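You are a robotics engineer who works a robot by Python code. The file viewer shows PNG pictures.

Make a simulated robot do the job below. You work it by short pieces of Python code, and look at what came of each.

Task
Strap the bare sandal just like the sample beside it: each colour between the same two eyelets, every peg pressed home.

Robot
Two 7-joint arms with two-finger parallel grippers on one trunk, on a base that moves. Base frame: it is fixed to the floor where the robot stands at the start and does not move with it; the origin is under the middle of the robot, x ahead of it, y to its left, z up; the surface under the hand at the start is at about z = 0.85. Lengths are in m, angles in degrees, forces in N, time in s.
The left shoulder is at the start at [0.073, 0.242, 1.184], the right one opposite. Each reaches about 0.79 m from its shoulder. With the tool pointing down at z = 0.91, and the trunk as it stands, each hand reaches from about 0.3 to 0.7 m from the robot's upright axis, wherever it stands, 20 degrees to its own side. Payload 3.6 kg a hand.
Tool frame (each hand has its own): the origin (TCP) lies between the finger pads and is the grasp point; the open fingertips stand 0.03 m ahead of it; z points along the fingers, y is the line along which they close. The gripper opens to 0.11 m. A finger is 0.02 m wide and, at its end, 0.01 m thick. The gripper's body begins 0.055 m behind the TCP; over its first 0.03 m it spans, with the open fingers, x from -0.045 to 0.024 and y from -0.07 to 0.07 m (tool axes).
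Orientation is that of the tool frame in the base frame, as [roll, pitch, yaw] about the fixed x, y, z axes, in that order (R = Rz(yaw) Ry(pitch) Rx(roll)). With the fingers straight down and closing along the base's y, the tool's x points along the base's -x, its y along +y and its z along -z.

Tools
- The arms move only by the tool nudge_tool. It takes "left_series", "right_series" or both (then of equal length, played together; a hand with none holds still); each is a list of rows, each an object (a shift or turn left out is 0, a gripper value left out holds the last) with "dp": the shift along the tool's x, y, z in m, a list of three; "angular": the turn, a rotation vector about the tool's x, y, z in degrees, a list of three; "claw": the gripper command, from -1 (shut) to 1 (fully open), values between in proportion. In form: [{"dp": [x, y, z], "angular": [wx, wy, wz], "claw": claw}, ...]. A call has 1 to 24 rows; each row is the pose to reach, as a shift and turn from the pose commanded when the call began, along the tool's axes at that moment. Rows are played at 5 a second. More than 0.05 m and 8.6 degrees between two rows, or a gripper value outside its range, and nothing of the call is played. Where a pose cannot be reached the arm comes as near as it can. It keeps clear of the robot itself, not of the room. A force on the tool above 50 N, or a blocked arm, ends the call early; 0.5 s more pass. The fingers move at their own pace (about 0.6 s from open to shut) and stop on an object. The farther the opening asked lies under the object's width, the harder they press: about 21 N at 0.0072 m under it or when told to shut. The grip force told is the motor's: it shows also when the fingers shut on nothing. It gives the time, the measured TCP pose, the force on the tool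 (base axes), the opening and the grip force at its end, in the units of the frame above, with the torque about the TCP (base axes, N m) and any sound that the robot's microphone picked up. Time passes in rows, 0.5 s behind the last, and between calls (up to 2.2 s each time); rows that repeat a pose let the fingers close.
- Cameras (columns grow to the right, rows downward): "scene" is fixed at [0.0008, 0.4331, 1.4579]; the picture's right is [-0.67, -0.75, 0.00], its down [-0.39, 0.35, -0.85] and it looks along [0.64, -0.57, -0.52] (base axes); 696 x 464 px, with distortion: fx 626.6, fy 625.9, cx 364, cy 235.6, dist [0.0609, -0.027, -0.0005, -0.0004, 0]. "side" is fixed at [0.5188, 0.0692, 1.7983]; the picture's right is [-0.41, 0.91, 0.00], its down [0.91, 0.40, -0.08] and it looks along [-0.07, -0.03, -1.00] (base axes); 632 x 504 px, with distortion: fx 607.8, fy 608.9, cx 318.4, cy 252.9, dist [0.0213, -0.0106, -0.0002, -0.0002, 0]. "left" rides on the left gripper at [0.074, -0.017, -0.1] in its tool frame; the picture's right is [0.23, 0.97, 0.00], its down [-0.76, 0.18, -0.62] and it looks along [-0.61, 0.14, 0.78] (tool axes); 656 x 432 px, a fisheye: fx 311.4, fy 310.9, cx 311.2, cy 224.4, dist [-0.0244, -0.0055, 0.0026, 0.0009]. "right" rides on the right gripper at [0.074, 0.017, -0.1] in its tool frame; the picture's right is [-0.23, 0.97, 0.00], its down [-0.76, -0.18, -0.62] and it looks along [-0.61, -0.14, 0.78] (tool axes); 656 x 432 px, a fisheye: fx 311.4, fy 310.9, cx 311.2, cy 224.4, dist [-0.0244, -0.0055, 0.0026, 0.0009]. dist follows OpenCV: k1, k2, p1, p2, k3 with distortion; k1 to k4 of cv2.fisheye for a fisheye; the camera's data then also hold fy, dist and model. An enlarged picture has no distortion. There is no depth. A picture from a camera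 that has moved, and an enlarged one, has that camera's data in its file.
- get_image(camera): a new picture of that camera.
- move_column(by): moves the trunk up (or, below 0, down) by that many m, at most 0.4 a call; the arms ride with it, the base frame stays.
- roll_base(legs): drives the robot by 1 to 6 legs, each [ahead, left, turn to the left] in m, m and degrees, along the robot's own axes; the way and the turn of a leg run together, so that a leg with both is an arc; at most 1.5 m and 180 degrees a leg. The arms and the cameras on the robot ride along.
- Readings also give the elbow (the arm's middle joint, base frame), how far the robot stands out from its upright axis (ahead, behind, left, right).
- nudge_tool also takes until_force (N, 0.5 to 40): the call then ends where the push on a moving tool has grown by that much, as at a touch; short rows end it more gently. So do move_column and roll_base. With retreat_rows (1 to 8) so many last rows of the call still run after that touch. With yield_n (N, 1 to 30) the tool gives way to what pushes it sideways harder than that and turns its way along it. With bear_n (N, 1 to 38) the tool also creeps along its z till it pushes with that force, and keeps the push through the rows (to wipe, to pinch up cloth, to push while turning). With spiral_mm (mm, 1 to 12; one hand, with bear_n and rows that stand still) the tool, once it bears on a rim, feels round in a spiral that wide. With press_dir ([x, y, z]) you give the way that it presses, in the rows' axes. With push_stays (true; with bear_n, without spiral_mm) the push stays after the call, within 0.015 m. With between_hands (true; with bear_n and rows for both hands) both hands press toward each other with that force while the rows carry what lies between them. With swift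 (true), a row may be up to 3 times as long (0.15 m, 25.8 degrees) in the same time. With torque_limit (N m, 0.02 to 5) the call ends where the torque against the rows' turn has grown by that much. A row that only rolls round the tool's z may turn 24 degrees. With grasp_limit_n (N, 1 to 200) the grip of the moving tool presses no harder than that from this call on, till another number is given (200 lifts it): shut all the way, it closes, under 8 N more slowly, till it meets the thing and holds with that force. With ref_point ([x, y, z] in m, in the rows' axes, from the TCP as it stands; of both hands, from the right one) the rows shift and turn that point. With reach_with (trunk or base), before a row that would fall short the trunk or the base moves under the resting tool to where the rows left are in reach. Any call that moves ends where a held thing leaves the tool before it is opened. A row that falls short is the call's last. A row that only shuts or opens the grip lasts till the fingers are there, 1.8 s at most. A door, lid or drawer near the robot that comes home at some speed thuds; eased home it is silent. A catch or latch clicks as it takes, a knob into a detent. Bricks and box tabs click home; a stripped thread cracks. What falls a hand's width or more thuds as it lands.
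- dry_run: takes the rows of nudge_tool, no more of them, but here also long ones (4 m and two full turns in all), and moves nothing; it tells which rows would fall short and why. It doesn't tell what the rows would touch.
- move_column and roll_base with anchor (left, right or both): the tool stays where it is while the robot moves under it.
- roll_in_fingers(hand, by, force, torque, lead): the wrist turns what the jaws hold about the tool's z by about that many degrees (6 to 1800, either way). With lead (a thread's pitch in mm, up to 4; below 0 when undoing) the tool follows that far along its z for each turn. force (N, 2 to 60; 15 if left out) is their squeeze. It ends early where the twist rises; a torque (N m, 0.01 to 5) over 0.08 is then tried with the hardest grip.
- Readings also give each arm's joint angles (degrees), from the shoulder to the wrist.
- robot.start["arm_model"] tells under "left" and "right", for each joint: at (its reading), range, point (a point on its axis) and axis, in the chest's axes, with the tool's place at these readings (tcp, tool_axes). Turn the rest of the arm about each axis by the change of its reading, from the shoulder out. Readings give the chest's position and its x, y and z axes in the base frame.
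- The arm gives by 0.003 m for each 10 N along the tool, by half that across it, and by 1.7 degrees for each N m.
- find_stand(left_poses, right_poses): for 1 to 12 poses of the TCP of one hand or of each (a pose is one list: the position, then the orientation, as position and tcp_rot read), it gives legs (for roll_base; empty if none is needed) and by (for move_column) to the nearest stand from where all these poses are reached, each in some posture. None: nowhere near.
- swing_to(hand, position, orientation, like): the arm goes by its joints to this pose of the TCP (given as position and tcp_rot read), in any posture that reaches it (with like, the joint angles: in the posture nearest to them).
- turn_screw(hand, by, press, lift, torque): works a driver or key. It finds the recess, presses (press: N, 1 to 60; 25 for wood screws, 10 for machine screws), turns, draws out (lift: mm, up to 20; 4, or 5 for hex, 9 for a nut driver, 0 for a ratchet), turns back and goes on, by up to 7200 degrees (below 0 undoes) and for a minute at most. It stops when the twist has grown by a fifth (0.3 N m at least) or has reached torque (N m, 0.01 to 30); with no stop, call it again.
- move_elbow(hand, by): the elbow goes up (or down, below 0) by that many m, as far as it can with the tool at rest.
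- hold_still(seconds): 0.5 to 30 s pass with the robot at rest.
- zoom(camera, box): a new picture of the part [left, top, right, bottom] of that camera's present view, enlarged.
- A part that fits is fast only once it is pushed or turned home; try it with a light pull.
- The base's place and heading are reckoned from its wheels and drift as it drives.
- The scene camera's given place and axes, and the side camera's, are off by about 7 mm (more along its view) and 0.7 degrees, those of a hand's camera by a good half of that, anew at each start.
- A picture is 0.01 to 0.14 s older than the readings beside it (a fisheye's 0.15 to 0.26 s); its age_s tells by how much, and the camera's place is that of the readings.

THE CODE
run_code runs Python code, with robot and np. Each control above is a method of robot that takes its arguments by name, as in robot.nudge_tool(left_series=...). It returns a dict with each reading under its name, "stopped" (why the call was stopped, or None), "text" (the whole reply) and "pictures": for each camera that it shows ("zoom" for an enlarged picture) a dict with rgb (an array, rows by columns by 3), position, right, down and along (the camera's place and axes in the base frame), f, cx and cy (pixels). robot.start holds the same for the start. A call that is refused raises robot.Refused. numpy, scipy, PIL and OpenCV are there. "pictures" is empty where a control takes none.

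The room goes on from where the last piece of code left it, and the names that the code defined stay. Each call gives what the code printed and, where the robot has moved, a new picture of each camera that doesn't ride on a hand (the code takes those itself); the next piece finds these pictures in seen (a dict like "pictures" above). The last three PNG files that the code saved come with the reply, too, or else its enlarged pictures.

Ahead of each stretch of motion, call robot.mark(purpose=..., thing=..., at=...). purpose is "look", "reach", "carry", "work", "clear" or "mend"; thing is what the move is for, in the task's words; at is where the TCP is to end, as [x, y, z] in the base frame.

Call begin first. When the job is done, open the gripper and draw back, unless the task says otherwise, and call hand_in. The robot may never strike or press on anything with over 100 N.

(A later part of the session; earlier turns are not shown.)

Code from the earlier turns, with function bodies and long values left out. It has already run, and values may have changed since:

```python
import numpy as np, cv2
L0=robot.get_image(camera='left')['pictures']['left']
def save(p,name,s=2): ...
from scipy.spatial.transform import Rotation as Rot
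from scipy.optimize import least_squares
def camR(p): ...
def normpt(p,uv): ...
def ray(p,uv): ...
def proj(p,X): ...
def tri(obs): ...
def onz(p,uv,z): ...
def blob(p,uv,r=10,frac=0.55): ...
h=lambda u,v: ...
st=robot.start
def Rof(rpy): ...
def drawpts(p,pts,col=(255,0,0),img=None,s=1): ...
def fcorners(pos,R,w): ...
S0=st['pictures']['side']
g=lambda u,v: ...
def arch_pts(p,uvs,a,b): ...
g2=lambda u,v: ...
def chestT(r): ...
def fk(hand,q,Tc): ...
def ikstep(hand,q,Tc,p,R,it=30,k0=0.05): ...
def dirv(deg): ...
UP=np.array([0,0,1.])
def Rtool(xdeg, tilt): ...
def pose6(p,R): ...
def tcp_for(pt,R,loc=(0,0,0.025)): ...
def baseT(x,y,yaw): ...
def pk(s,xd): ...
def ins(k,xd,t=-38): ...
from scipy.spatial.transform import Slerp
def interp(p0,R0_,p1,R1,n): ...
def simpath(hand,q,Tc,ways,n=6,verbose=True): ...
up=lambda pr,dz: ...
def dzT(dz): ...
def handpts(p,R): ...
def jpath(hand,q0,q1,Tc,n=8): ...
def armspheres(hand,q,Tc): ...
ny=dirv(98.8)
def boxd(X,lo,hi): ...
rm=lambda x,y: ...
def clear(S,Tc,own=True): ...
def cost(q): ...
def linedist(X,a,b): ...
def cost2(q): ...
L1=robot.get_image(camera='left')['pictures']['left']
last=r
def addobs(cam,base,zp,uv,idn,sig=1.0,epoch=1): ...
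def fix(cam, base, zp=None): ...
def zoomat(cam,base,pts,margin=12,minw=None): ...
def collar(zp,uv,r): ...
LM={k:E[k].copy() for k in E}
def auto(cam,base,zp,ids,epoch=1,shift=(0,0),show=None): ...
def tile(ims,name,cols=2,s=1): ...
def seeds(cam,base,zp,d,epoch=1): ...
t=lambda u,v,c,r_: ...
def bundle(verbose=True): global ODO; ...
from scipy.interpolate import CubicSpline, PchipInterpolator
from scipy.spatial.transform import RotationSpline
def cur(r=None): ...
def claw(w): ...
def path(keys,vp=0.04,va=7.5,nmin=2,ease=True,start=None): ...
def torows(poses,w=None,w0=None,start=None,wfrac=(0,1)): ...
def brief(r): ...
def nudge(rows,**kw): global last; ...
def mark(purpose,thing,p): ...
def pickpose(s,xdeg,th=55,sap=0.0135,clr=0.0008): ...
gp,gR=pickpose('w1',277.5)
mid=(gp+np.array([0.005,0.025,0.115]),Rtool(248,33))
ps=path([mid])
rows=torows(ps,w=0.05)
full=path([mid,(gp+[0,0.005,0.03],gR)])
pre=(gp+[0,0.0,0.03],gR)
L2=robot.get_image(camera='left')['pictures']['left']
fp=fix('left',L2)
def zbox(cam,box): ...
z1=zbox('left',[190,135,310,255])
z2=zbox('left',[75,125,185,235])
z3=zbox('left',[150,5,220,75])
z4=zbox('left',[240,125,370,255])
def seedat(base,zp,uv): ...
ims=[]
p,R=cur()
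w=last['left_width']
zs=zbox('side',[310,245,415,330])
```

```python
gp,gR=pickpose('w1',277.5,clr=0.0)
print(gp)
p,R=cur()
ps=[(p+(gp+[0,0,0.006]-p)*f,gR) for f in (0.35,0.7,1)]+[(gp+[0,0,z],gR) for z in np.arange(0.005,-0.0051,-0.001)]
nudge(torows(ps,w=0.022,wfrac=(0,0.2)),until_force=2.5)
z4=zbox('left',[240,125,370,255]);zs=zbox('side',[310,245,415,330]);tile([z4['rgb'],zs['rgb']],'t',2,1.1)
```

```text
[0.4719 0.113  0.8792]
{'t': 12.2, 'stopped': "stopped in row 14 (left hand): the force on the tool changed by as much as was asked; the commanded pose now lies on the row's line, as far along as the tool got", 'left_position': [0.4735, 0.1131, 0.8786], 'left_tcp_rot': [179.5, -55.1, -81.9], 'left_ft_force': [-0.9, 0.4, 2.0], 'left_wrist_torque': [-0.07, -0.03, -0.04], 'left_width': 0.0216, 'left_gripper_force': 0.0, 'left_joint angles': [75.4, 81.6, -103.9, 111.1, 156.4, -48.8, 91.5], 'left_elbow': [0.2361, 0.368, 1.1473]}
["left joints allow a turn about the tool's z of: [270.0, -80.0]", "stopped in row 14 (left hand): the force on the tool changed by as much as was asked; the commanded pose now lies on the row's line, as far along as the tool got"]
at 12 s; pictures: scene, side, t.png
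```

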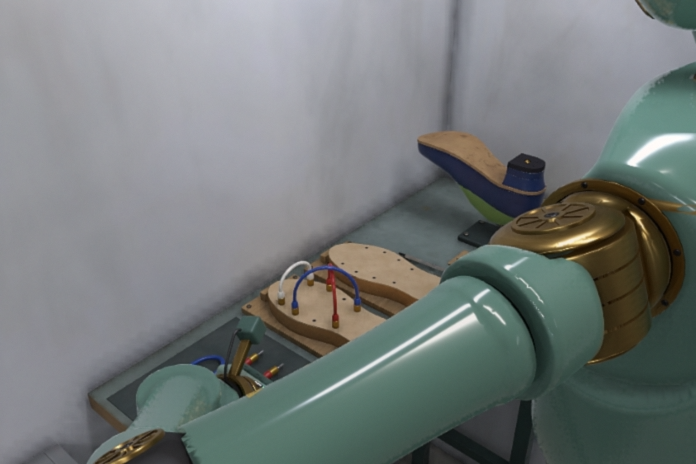

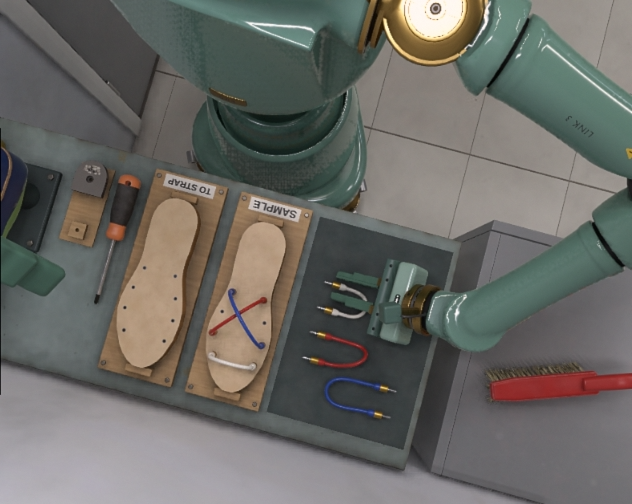

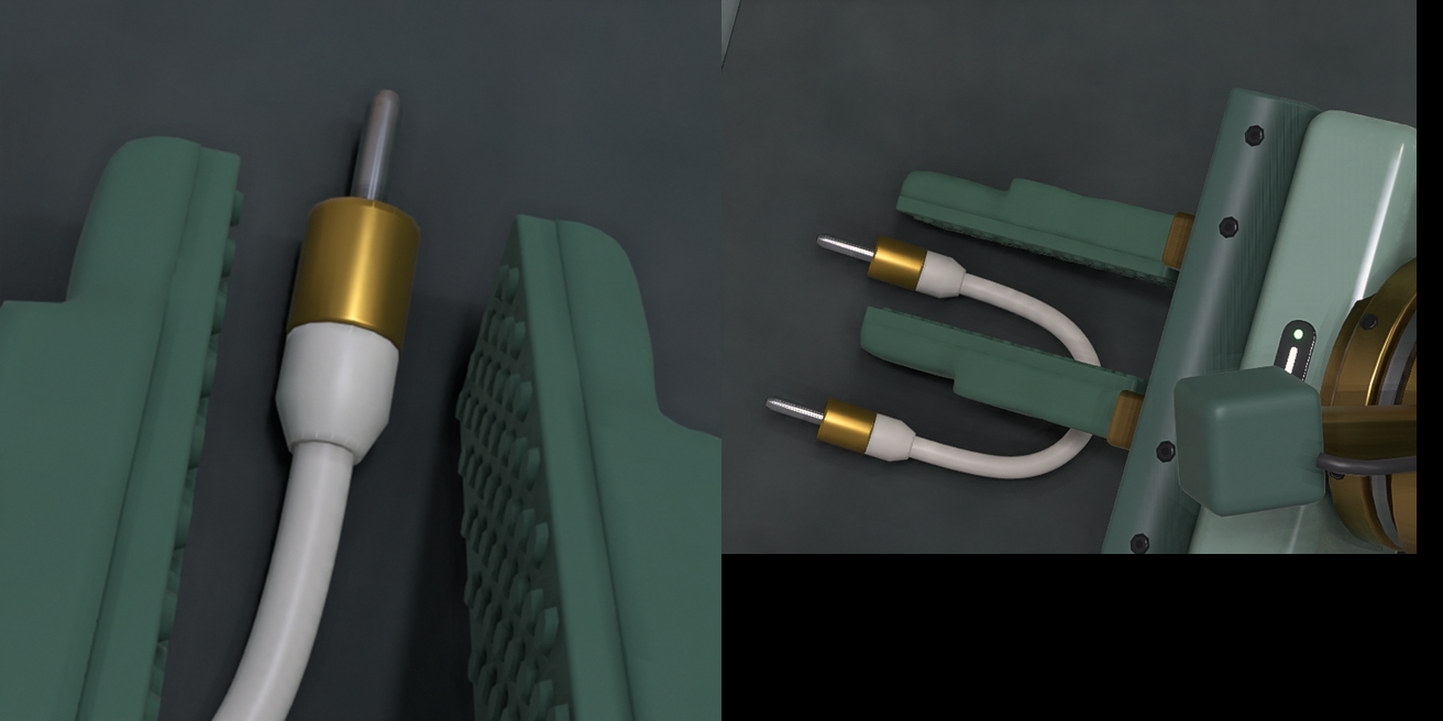

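```python
L3=robot.get_image(camera='left')['pictures']['left']
c=collar(z4,(355/1.1,270/1.1),50);addobs('left',L3,z4,c,'w1',4)
z5=zbox('left',[150,120,250,220]);save(z5,'t',1)
p,R=cur();apex=p+R@[-0.01,0,0.03];print('apex',apex)
fz=fix('left',L3,z4)
for n,uv in {'tip':(385,92),'end':(323,457),'junction_mid':(343,337),'base_mid':(365,213)}.items():
    X=onz(fz,np.array(uv)/1.1,0.8583);print(n,X,'along',(X-apex)@dirv(277.5),'tool',R.T@(X-p))
fs=fix('side',S0,zs)
for n,uv in {'tip':(818,240),'base':(873,256),'junc':(921,271),'end':(964,283)}.items():
    X=onz(fs,(uv[0]/1.1-656,uv[1]/1.1),0.8585);print(n,X,'along',(X-apex)@dirv(277.5),'tool',R.T@(X-p))
```

```text
apex [0.4759 0.0944 0.8532]
tip [0.4791 0.0692 0.8583] along 0.02535024139804636 tool [0.0087 0.0002 0.0479]
end [0.4749 0.1048 0.8583] along -0.010440923255507417 tool [-0.0118 -0.0004  0.0185]
junction_mid [0.4762 0.0937 0.8583] along 0.0007536897829722969 tool [-0.0054 -0.0002  0.0277]
base_mid [0.4776 0.0816 0.8583] along 0.012915163161870637 tool [0.0015 0.0001 0.0377]
tip [0.4779 0.068  0.8585] along 0.026418763890730654 tool [0.0094 0.0015 0.0487]
base [0.4761 0.0814 0.8585] along 0.01291758045077415 tool [0.0017 0.0016 0.0376]
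junc [0.4747 0.0931 0.8585] along 0.001072856346901127 tool [-0.0051  0.0013  0.0279]
end [0.4732 0.1035 0.8585] along -0.009437405797644351 tool [-0.0111  0.0015  0.0192]
at 12 s; pictures: t.png
```

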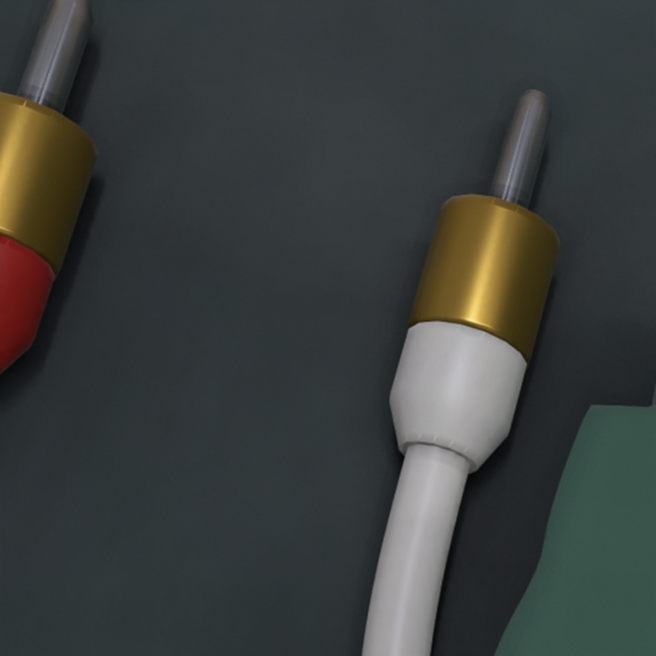

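```python
c=collar(z5,(483,270),50);addobs('left',L3,z5,c,'w2',3)
p,R=cur();p1=p+[0,0.0005,0.0006]
rows=torows([(p1,R)]*5)
for r_ in rows[1:]: r_['claw']=-1
nudge(rows)
z4=zbox('left',[240,125,370,255]);zs=zbox('side',[310,245,415,330]);tile([z4['rgb'],zs['rgb']],'t',2,1.1)
```

```text
{'t': 13.4, 'stopped': None, 'left_position': [0.4732, 0.1133, 0.8784], 'left_tcp_rot': [179.5, -55.1, -81.9], 'left_ft_force': [-0.1, 1.2, -0.3], 'left_wrist_torque': [0.01, 0.0, -0.01], 'left_width': 0.0094, 'left_gripper_force': 20.9, 'left_joint angles': [75.5, 81.8, -103.8, 111.1, 156.4, -49.0, 91.6], 'left_elbow': [0.234, 0.3679, 1.1489]}
['left_mean force: [-0.09, 0.19, -0.2]', 'right_mean force: [-0.01, -0.1, 0.01]', "left joints allow a turn about the tool's z of: [270.0, -80.0]"]
at 13 s; pictures: scene, side, t.png
```

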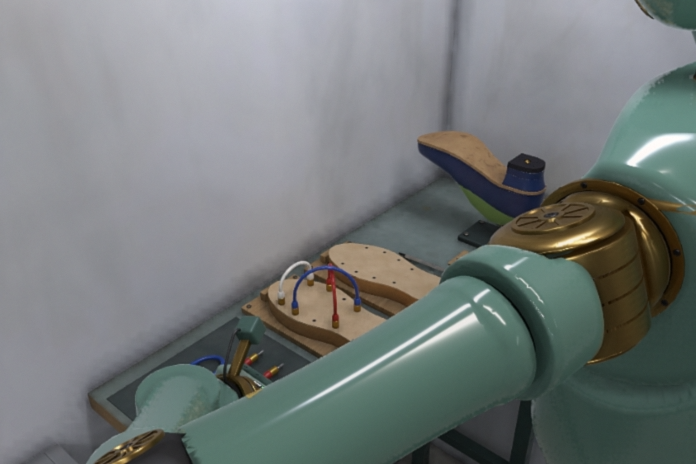

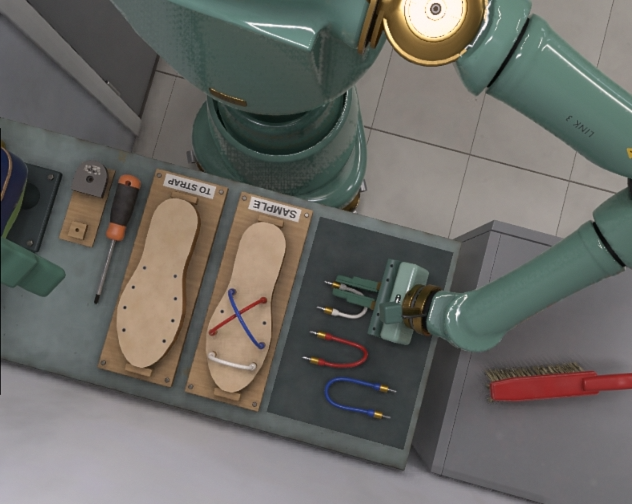

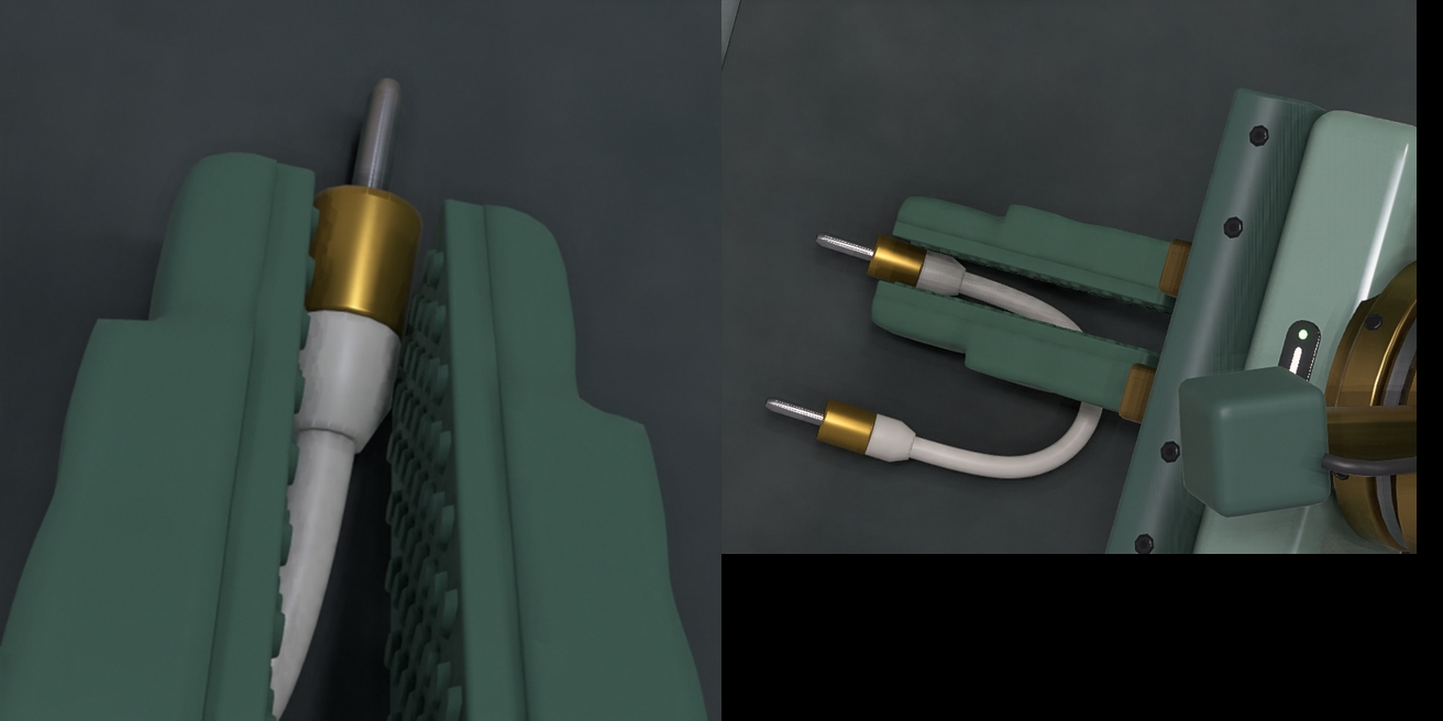

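```python
bundle(False)
p,R=cur()
ZG=z4;LG=robot.get_image(camera='left')['pictures']['left']
tip_t=R.T@(onz(fix('left',LG,z4),(387/1.1,80/1.1),0.8583)-p);ax_t=R.T@dirv(278.0)
print(tip_t,ax_t,LM['B4'],LM['A4'])
def bytip(X,R): return np.array(X)-R@tip_t,R
k1=bytip((0.48,0.07,0.92),Rtool(275,50));k2=bytip((0.485,0.04,1.0),Rtool(245,15));k3=bytip((0.58,-0.10,1.0),Rtool(203,-22));k4=bytip(LM['B4']+[0,0,0.04],Rtool(188.8,-35))
Tc=chestT(last)
simpath('left',last['left_joint angles'],Tc,[('k1',k1),('k2',k2),('k3',k3),('k4',k4)])
ps=path([k1,k2,k3,k4]);print(len(ps))
print(robot.dry_run(left_series=torows(ps[:24]))['text'])
mark('carry','white strap, first peg',bytip(LM['B4']+[0,0,0.005],k4[1])[0])
nudge(torows(path([k1,k2])))
Lx=robot.get_image(camera='left')['pictures']['left'];save(Lx,'L',1.6)
```

```text
[0.0093 0.001  0.0485] [ 0.5721 -0.0054  0.8201] [ 0.6555 -0.1141  0.8872] [ 0.6648 -0.1755  0.8872]
k1         [ 72  86 -86 118 147 -60 114] err 0.0 elbow [0.22 0.37 1.16] wr [0.46 0.26 1.07] d 0.359
k2         [ 105   62  -89  124  141 -103  156] err 0.0 elbow [0.34 0.33 1.21] wr [0.52 0.1  1.23] d 0.332
k3         [ 121   18 -105  115  117 -100  146] err 0.0 elbow [0.47 0.15 1.29] wr [ 0.51 -0.13  1.22] d 0.373
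k4         [ 104   17 -106  109   85  -98  135] err 0.0 elbow [0.49 0.14 1.2 ] wr [ 0.53 -0.13  1.13] d 0.395
20
every row is in reach
{'t': 15.7, 'stopped': None, 'left_position': [0.495, 0.0592, 1.0436], 'left_tcp_rot': [-179.6, -14.7, -115.3], 'left_ft_force': [-0.7, -0.4, -1.1], 'left_wrist_torque': [-0.01, 0.0, -0.02], 'left_width': 0.0094, 'left_gripper_force': 21.1, 'left_joint angles': [109.8, 62.5, -93.6, 125.1, 141.1, -101.0, 154.3], 'left_elbow': [0.341, 0.3349, 1.2118]}
["left joints allow a turn about the tool's z of: [360.0, -20.0]"]
at 16 s; pictures: scene, side, L.png
```

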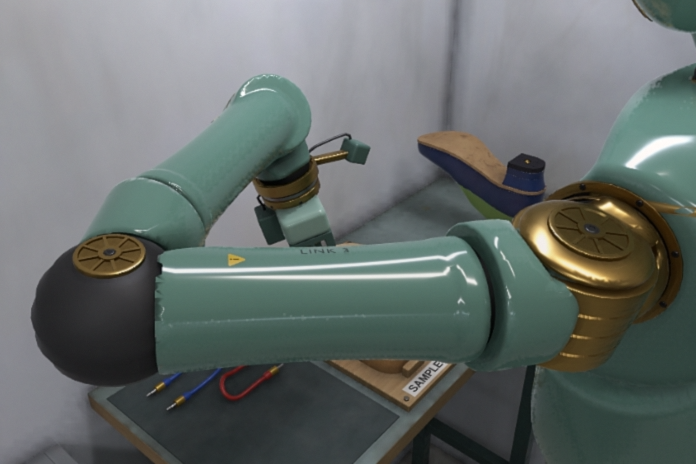

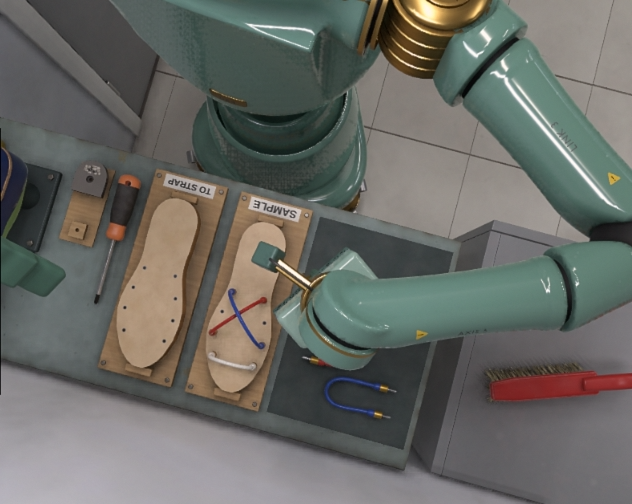

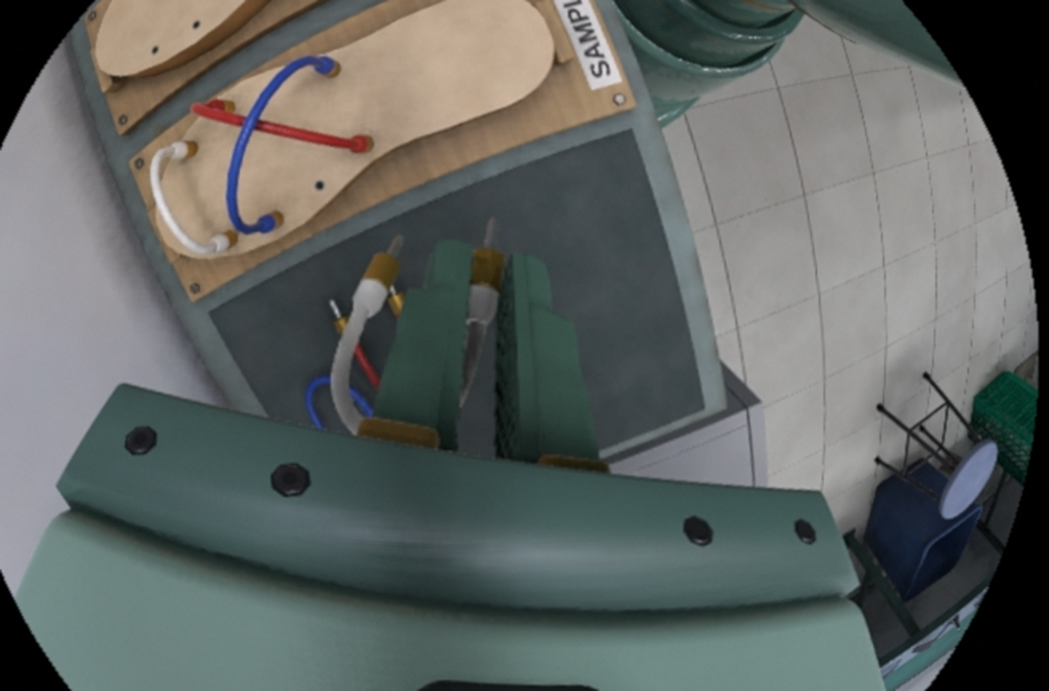

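```python
z1=zoomat('left',Lx,[LM['sB2']]);z2=zoomat('left',Lx,[LM['B3'],LM['B4']])
i1=auto('left',Lx,z1,['sB2']);i2=auto('left',Lx,z2,['B3','B4'])
k3=bytip((0.585,-0.10,1.0),Rtool(203,-22));k4=bytip(LM['B4']+[0,0,0.025],Rtool(188.8,-35))
nudge(torows(path([k3,k4])))
L4=robot.get_image(camera='left')['pictures']['left'];save(L4,'L',1.6)
z4=zbox('left',[190,80,370,260]);zs=zbox('side',[115,290,220,375]);tile([z4['rgb'],zs['rgb']],'t',2,1.1);tile([i1,i2],'t2',2,0.7)
```

```text
{'t': 19.3, 'stopped': None, 'left_position': [0.6356, -0.1184, 0.9558], 'left_tcp_rot': [179.9, 34.7, -170.9], 'left_ft_force': [0.2, -0.6, -0.7], 'left_wrist_torque': [0.03, -0.02, 0.03], 'left_width': 0.0094, 'left_gripper_force': 21.6, 'left_joint angles': [95.2, 17.8, -99.2, 109.2, 82.5, -105.7, 134.5], 'left_elbow': [0.4942, 0.1459, 1.1575]}
["left joints allow a turn about the tool's z of: [310.0, -40.0]"]
at 19 s; pictures: scene, side, L.png, t.png, t2.png
```

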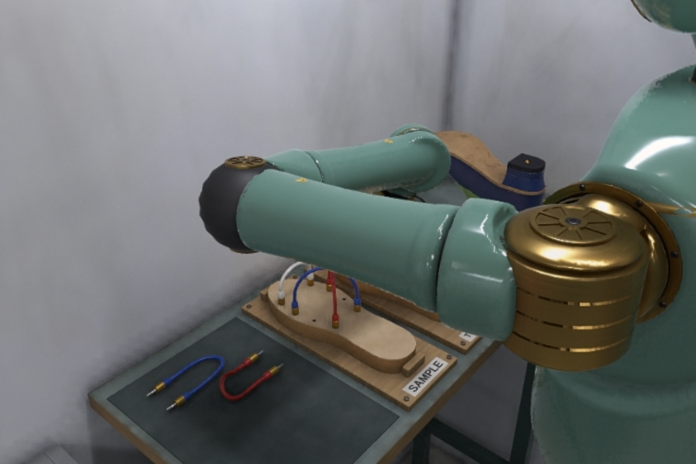

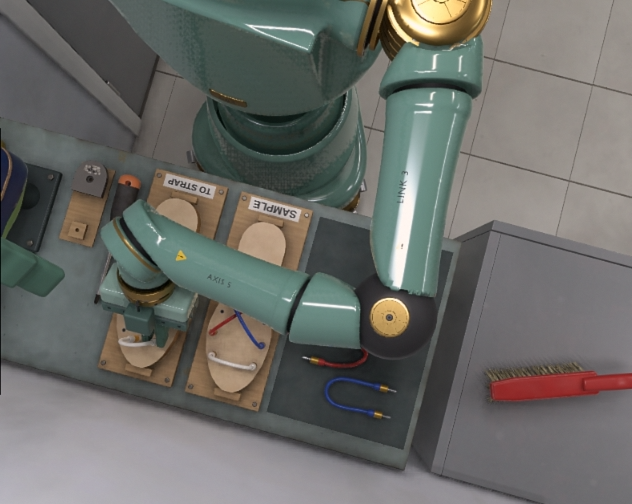

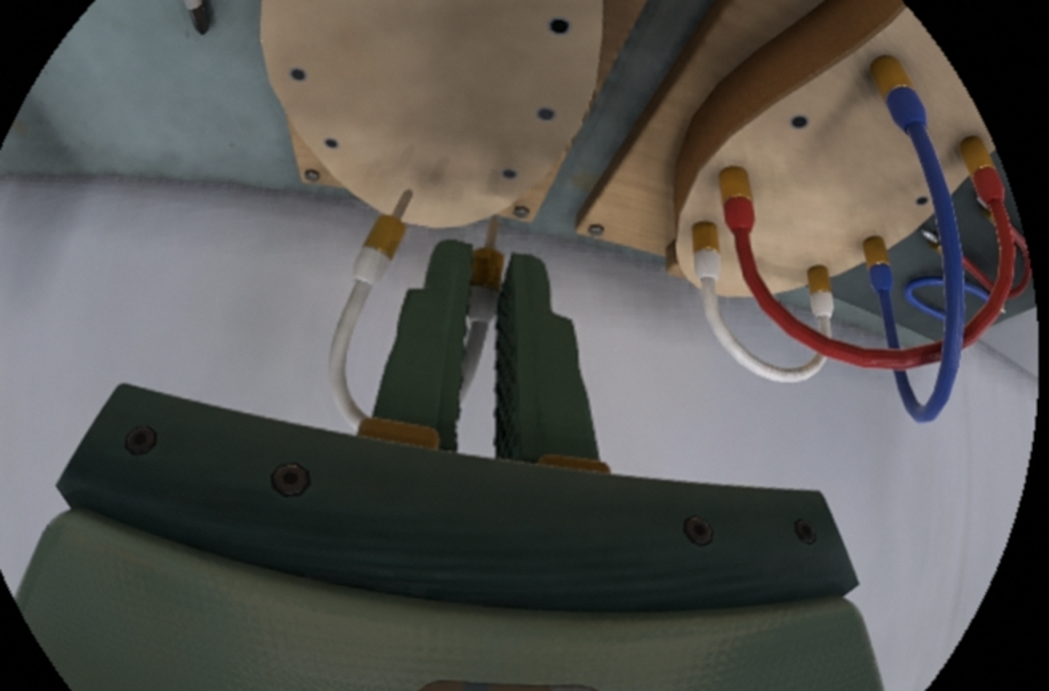

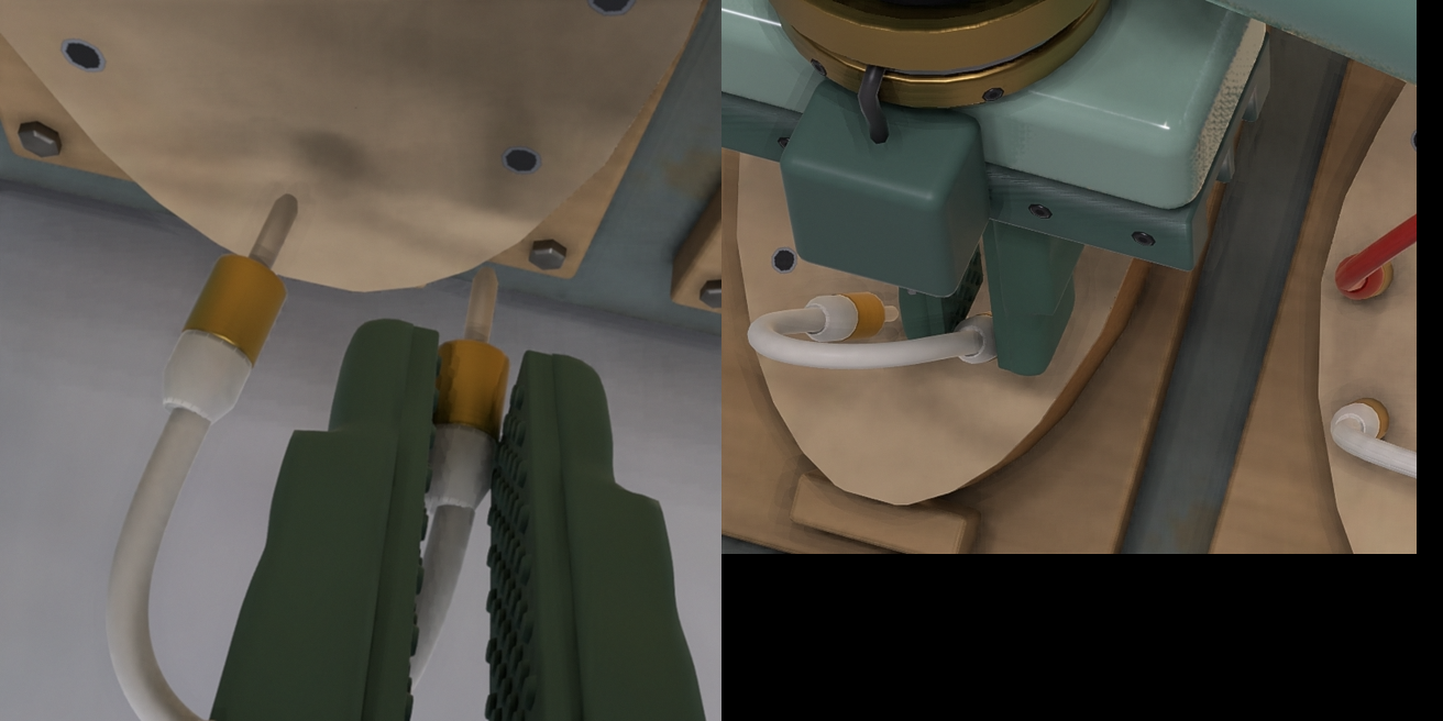

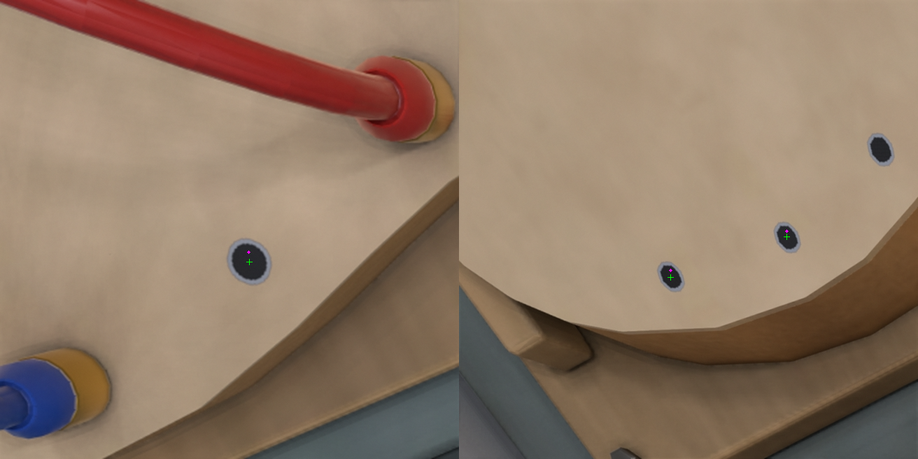

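```python
ims=[]
for ids in (['B4','B3'],['A4','A3'],['B2'],['sA2']):
    z=zoomat('left',L4,[LM[k] for k in ids],15);ims.append(auto('left',L4,z,ids))
bundle()
z6=zbox('left',[240,125,370,255]);ims.append(z6['rgb']);ims.append(ZG['rgb']);tile(ims,'t',3,0.75)
p,R=cur()
fl=fix('left',L4,z4);fs=fix('side',S0,zs)
for n,(a,b) in {'free tip':((290,195),(900,313)),'free end':((187,412),(817,319)),'held end':((452,503),(970,343))}.items():
    X,e=tri([(fl,np.array(a)/1.1),(fs,(b[0]/1.1-656,b[1]/1.1))]);print(n,X,np.round(e,4),'tool',R.T@(X-p))
print('pred tip',p+R@tip_t,'pred end',p+R@(tip_t-ax_t*0.0365),R@ax_t)
```

```text
left [3.7 1.  6.4] [-0.36 -0.25  0.21] res mm rms 0.31 max 1.12 sd [0.3 0.5 0.5]
right [ 0.3  0.5 -2.7] [-0.22  0.19 -0.26] res mm rms 0.09 max 0.17 sd [1.9 1.8 1.3]
side [ 6.4 -5.   5.9] [0.04 0.02 0.06] res mm rms 0.20 max 0.43 sd [4.1 4.9 1.5]
scene [-3.9 -2.1  6.6] [-0.08  0.54 -0.05] res mm rms 0.24 max 0.59 sd [2.8 2.7 1.8]
odo [-0.006   0.0052 -0.0001 -0.     -0.0001 -0.0009]
A1 [ 0.568  -0.1847  0.8883] [0.5 0.3 0.5]
A2 [ 0.6008 -0.1877  0.8883] [0.5 0.3 0.5]
A3 [ 0.6329 -0.1863  0.8884] [0.5 0.3 0.4]
A4 [ 0.6632 -0.1734  0.8884] [0.5 0.3 0.4]
B1 [ 0.561  -0.1378  0.8883] [0.4 0.3 0.5]
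B2 [ 0.5911 -0.1235  0.8883] [0.3 0.2 0.4]
B3 [ 0.6219 -0.1134  0.8884] [0.4 0.2 0.4]
B4 [ 0.6541 -0.1125  0.8884] [0.4 0.3 0.4]
sA2 [ 0.5803 -0.0523  0.8884] [0.3 0.3 0.4]
sB2 [0.5706 0.0118 0.8884] [0.3 0.2 0.3]
w1 [0.4759 0.0868 0.8589] [0.4 0.4 0.7]
w2 [0.5154 0.0914 0.859 ] [0.4 0.4 0.7]
r1 [0.5532 0.0963 0.8591] [0.5 0.4 0.7]
r2 [0.5926 0.1022 0.8591] [0.6 0.4 0.7]
b1 [0.5887 0.2159 0.859 ] [0.8 0.5 0.8]
b2 [0.628  0.2229 0.8591] [0.8 0.5 0.8]
free tip [ 0.6616 -0.1421  0.9005] [0.0007 0.0007] tool [ 0.0135 -0.0276  0.0579]
free end [ 0.664  -0.1493  0.9352] [0.0005 0.0005] tool [-0.0073 -0.035   0.03  ]
held end [ 0.654  -0.1151  0.9428] [0.0001 0.0001] tool [-0.008   0.0003  0.0214]
pred tip [ 0.6551 -0.1142  0.9106] pred end [ 0.6552 -0.114   0.9471] [-0.0028 -0.0045 -1.    ]
at 19 s; pictures: t.png
```

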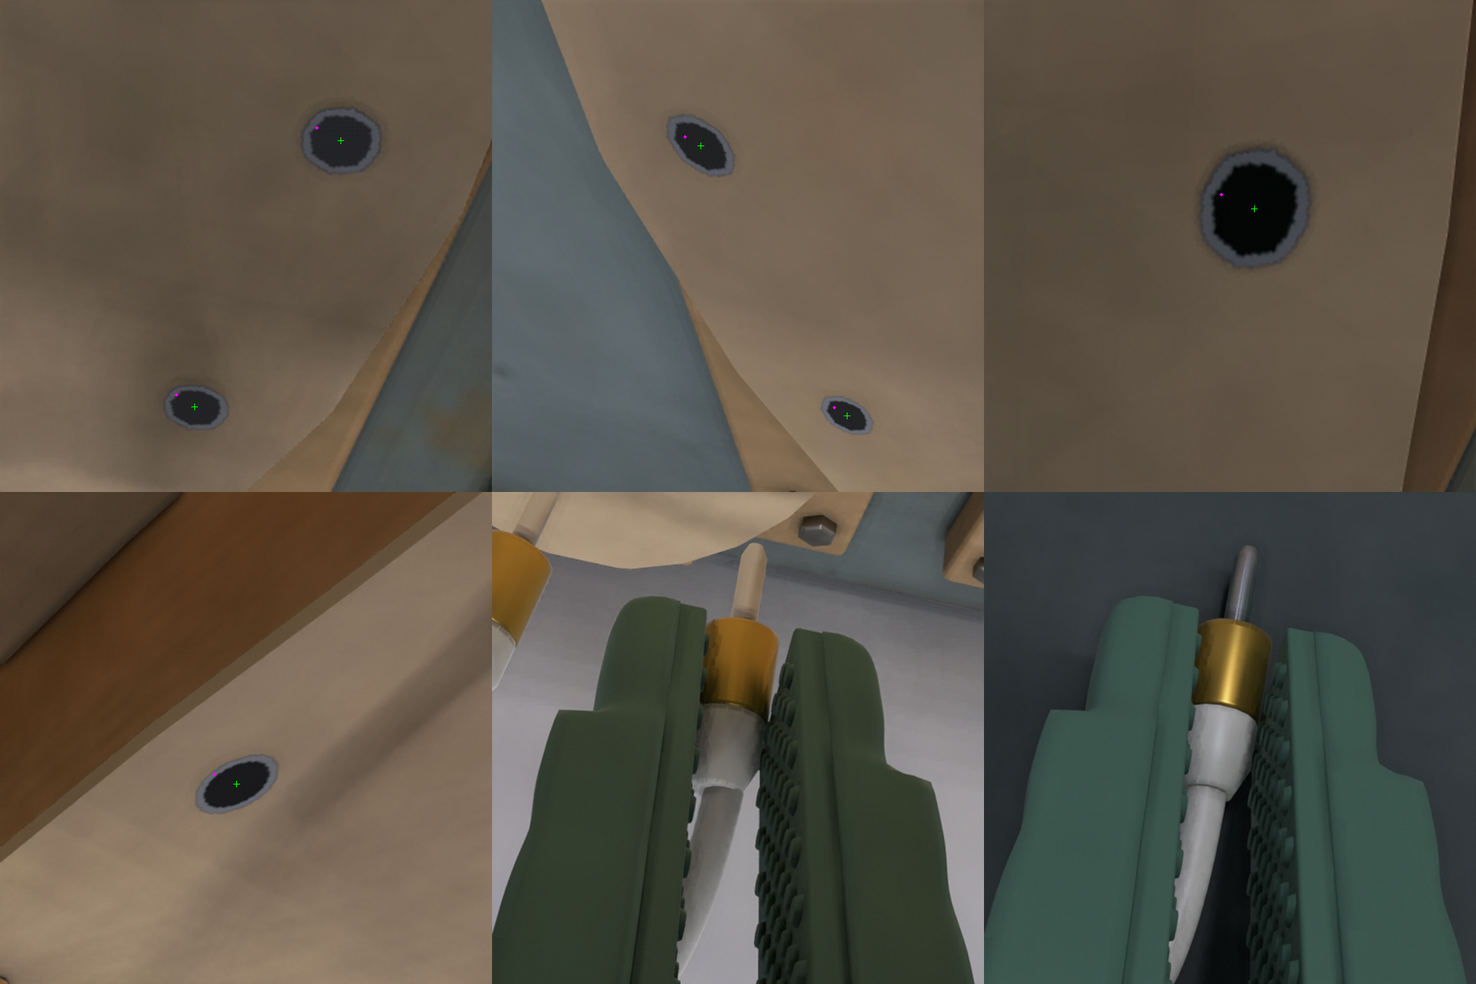

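```python
def toolpose_from_cam(base):
    # tool pose implied by the picture's nominal camera pose
    Rb=camR(base);R=Rb@RTC.T;U,_,V=np.linalg.svd(R);R=U@V
    return np.array(base['position'])-R@PTC,R
# nominal camera in tool frame, averaged
prs=[(L0,st['left_position'],st['left_tcp_rot']),(L1,[0.5151,0.0991,1.1341],[-179.9,0.2,-176.2]),(L2,[0.4662,0.1102,0.9112],[179.8,-54.9,-82.5]),(L3,[0.4735,0.1131,0.8786],[179.5,-55.1,-81.9]),(LG,[0.4732,0.1133,0.8784],[179.5,-55.1,-81.9]),(Lx,[0.495,0.0592,1.0436],[-179.6,-14.7,-115.3]),(L4,last['left_position'],last['left_tcp_rot'])]
PT=np.array([Rof(o).T@(b['position']-np.array(p_)) for b,p_,o in prs]);print(PT)
RT=Rot.from_matrix([Rof(o).T@camR(b) for b,p_,o in prs]);print(np.degrees((RT.mean().inv()*RT).as_rotvec()))
PTC=PT.mean(0);RTC=RT.mean().as_matrix()
pg,Rg=np.array(prs[4][1]),Rof(prs[4][2])
tip_t=Rg.T@(onz(fix('left',LG,ZG),(387/1.1,80/1.1),0.8583)-pg);print('tip_t',tip_t)
fl6=fix('left',L4,z6);o,d=ray(fl6,((755-492)/0.75,(545-492)/0.75));X=p+R@tip_t;print('tip ray miss',np.cross(X-o,d), np.linalg.norm(X-o))
tip_t=R.T@(o+d*((X-o)@d)-p);print(tip_t)
Rin=Rtool(188.8,-35)
B=LM['B4']
ks=[bytip(B-ny*0.016+[0,0,0.012],Rin),bytip(B-ny*0.014+[0,0,0.007],Rin),bytip(B+[0,0,0.0035],Rin)]
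ps=path(ks,vp=0.007)
nudge(torows(ps))
L5=robot.get_image(camera='left')['pictures']['left']
z4=zbox('left',[190,80,370,260]);zs=zbox('side',[115,290,220,375]);tile([z4['rgb'],zs['rgb']],'t',2,1.1)
```

```text
[[ 0.0744 -0.0164 -0.0992]
 [ 0.0739 -0.019  -0.1002]
 [ 0.0741 -0.0166 -0.1009]
 [ 0.0719 -0.0168 -0.0979]
 [ 0.0728 -0.0158 -0.1   ]
 [ 0.0741 -0.0163 -0.1001]
 [ 0.0757 -0.0169 -0.1003]]
[[ 0.0189 -0.069   0.0254]
 [ 0.1826  0.0875  0.1108]
 [-0.0262  0.068  -0.0037]
 [-0.0421  0.0234 -0.0597]
 [-0.0915 -0.0463 -0.1132]
 [ 0.0284 -0.0167  0.0039]
 [-0.0702 -0.047   0.0366]]
tip_t [0.0095 0.0012 0.0488]
tip ray miss [-0.0012  0.0027 -0.0008] 0.15809854611560983
[0.0121 0.0001 0.05  ]
{'t': 21.1, 'stopped': None, 'left_position': [0.6367, -0.1157, 0.9425], 'left_tcp_rot': [-179.7, 34.9, -171.1], 'left_ft_force': [-0.2, -0.4, -0.3], 'left_wrist_torque': [-0.01, 0.04, -0.01], 'left_width': 0.0094, 'left_gripper_force': 21.0, 'left_joint angles': [93.3, 18.5, -99.9, 109.1, 79.2, -104.1, 133.6], 'left_elbow': [0.4893, 0.1513, 1.1473]}
["left joints allow a turn about the tool's z of: [310.0, -40.0]"]
at 21 s; pictures: scene, side, t.png
```

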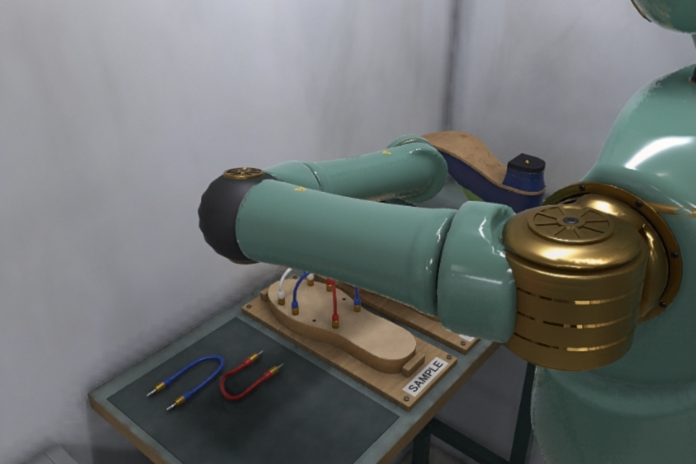

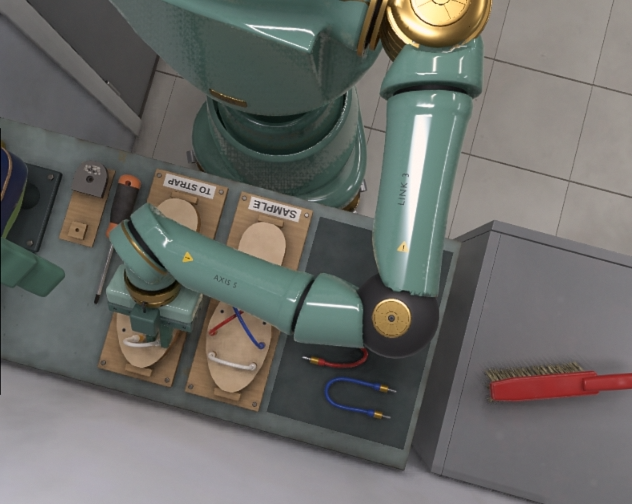

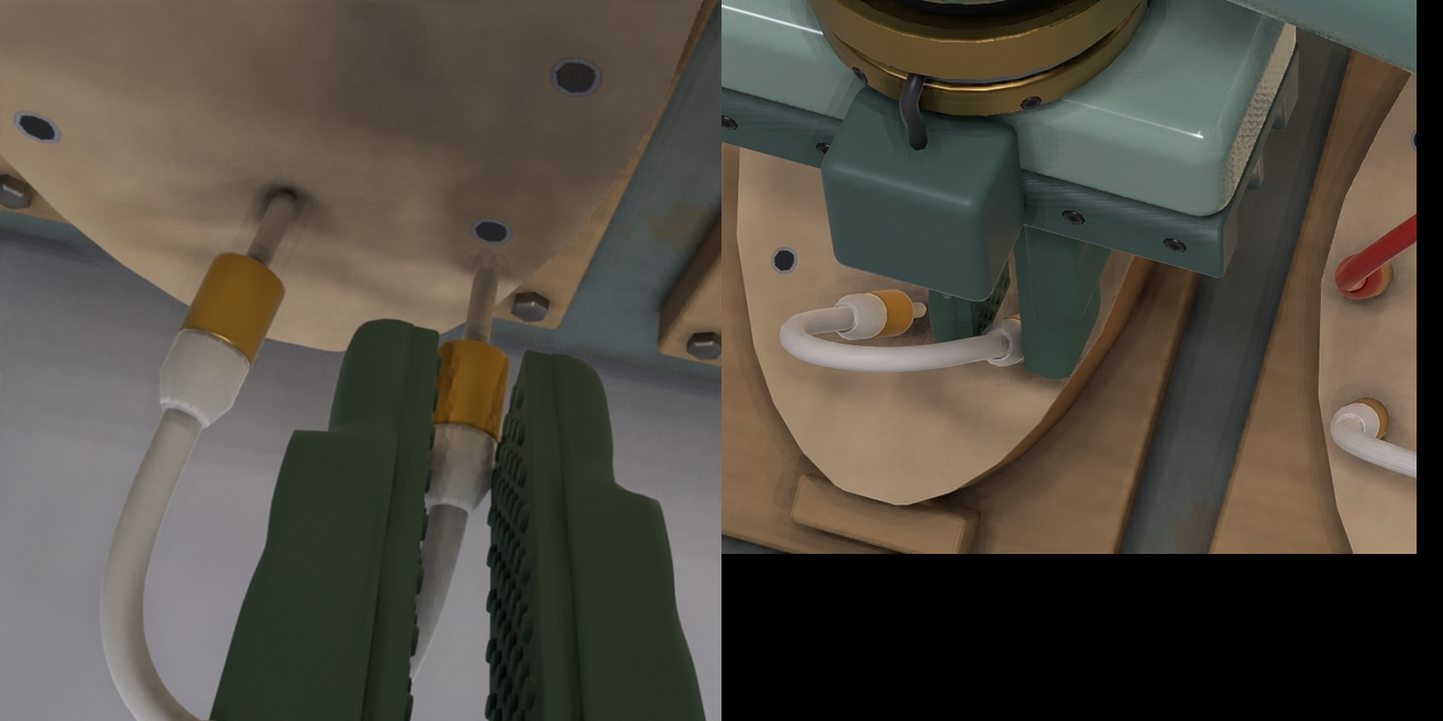

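```python
def eyelets(base,ids,half=15):
    out={};ims=[]
    for k in ids:
        z=zoomat('left',base,[LM[k]],half);fp=fix('left',base,z);uv=proj(fp,LM[k])[0];sc=z['f']/np.linalg.norm(LM[k]-fp['position'])
        g=cv2.GaussianBlur(z['rgb'][...,0].astype(np.float32),(0,0),2);rr=int(0.006*sc);u,v=int(uv[0]),int(uv[1]);y0=max(v-rr,0);x0=max(u-rr,0)
        w=g[y0:v+rr,x0:u+rr];j=np.unravel_index(cv2.GaussianBlur(w,(0,0),0.0008*sc).argmin(),w.shape)
        thr=w[j]+0.3*(np.percentile(w,70)-w[j]);n,lab,stt,cen=cv2.connectedComponentsWithStats((w<thr).astype(np.uint8))
        c=cen[lab[j]]+[x0,y0];out[k]=(z,c)
        im=z['rgb'].copy();cv2.drawMarker(im,(int(c[0]),int(c[1])),(0,255,0),cv2.MARKER_CROSS,15,2);cv2.circle(im,(u,v),3,(255,0,255),-1);ims.append(im)
    return out,ims
def pnp(base,out,sp=0.0008,sr=0.0015):
    fb=fix('left',base);ds={k:ray(fix('left',base,z),c)[1] for k,(z,c) in out.items()}
    def res(x):
        Rr=Rot.from_rotvec(x[3:]);r_=[x[:3]/sp,x[3:]/sr]
        for k,d in ds.items(): r_.append(np.cross(Rr.apply(d),LM[k]-fb['position']-x[:3])/0.00012)
        return np.concatenate(r_)
    s=least_squares(res,np.zeros(6),x_scale=0.001);print('pnp',np.round(s.x[:3]*1000,2),np.round(np.degrees(s.x[3:]),2),'res',np.round(np.abs(s.fun[6:]).max()*0.12,2))
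    return s.x
def fix2(base,x,zp=None):
    q=fix('left',base,zp);q['position']=q['position']+x[:3];Rr=Rot.from_rotvec(x[3:])
    for k in('right','down','along'): q[k]=Rr.apply(q[k])
    return q
out,ims=eyelets(L5,['B4','B3','B2','A4','A3','sA2']);x5=pnp(L5,out)
for k,(z,c) in out.items(): addobs('left',L5,z,c,k,1.5)
fg=fix('left',LG);Xg=onz(fix('left',LG,ZG),(387/1.1,80/1.1),0.8586);tip_c=camR(fg).T@(Xg-fg['position']);ax_c=camR(fg).T@dirv(278.0)
print('tip_c',tip_c,np.linalg.norm(tip_c),'cam in LG',fg['position'],'L3',fix('left',L3)['position'])
f5=fix2(L5,x5);X=f5['position']+camR(f5)@tip_c;print('tip',X,X-LM['B4'],camR(f5)@ax_c)
z6=zbox('left',[270,115,350,195]);f6=fix2(L5,x5,z6)
im=drawpts(f6,[X,X-camR(f5)@ax_c*0.014,LM['B4']],(0,255,0));tile(ims,'t2',3,0.5);save(im,'t',1.3)
```

```text
pnp [-0.18  0.23  0.51] [ 0.05  0.03 -0.05] res 0.04
tip_c [-0.0008 -0.0436  0.1501] 0.1563471304867449 cam in LG [0.4795 0.1535 0.9897] L3 [0.481  0.1522 0.9879]
tip [ 0.6528 -0.1125  0.8955] [-0.0013 -0.      0.0071] [ 0.0004 -0.0074 -0.9999]
at 21 s; pictures: t2.png, t.png
```

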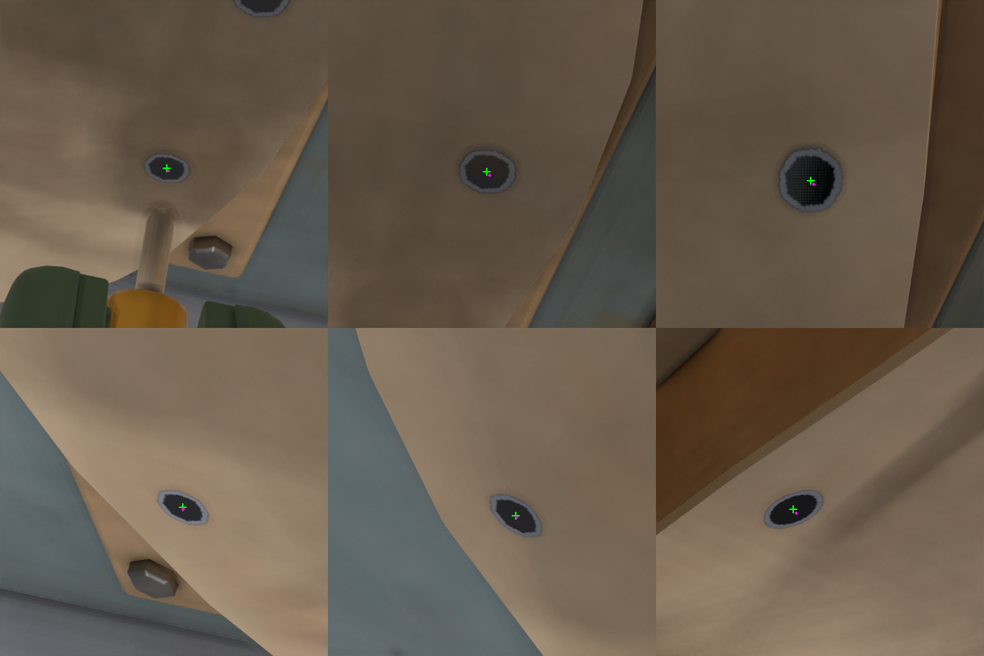

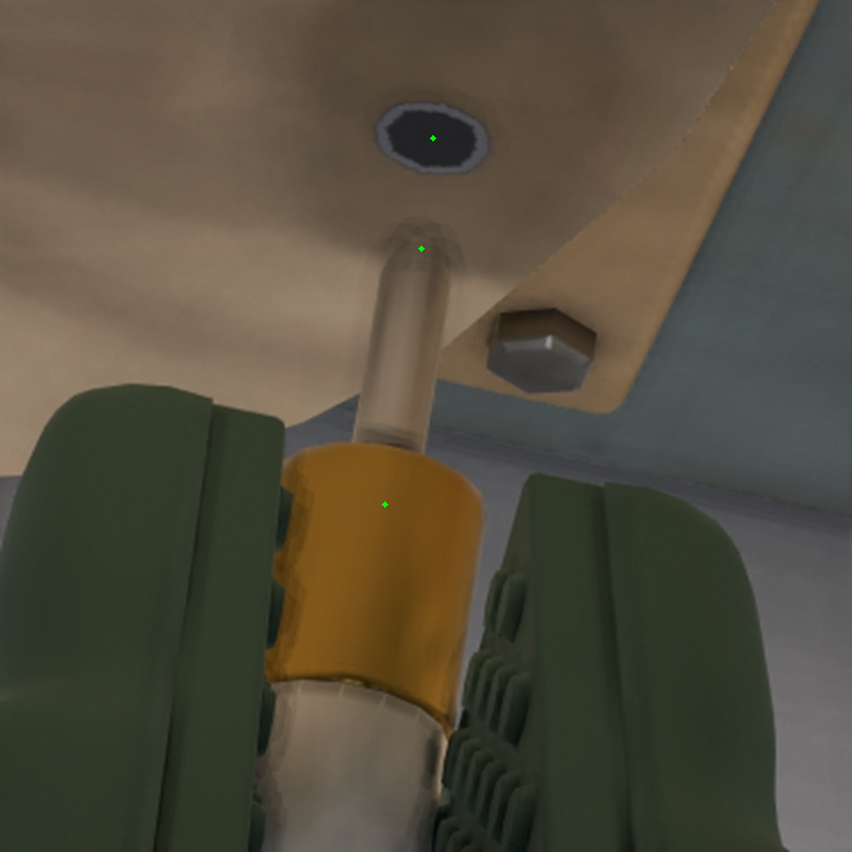

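```python
PTC=np.array([0.074,-0.017,-0.1])
def pegmodel(im,fp,tip,ax,col=(0,255,0),s=1):
    u=np.cross(ax,[0.3,0.9,0.1]);u/=np.linalg.norm(u);v=np.cross(ax,u);th=np.linspace(0,2*np.pi,40)
    for d,rad in((0,0.0006),(0.002,0.0016),(0.014,0.005),(0.026,0.005),(0.032,0.005),(0.0365,0.0034)):
        c=tip-ax*d;uv=(proj(fp,c+rad*(np.outer(np.cos(th),u)+np.outer(np.sin(th),v)))+0.5)*s-0.5
        cv2.polylines(im,[np.round(uv*16).astype(np.int32)],True,col,1,cv2.LINE_AA,4)
    return im
def big(zp,s): return cv2.resize(zp['rgb'],None,fx=s,fy=s,interpolation=cv2.INTER_CUBIC)
zs=zbox('side',[125,310,205,375]);fs=fix('side',S0,zs)
ax=camR(f5)@ax_c
im=pegmodel(big(zs,3),fs,X,ax,s=3)
for k in('A4',): 
    uv=(proj(fs,LM[k])[0]+.5)*3-.5;cv2.circle(im,(int(uv[0]),int(uv[1])),3,(255,0,255),-1)
uv=(proj(fs,X-ax*0.03)[0]*3).astype(int);raw=big(zs,3)
cr=lambda i:i[uv[1]-200:uv[1]+200,uv[0]-250:uv[0]+250]
i2=pegmodel(big(z6,1.5),f6,X,ax,s=1.5)
tile([cr(im),cr(raw)],'t',2,1.5);save(i2,'t2',1)
```

```text
at 21 s; pictures: t.png, t2.png
```

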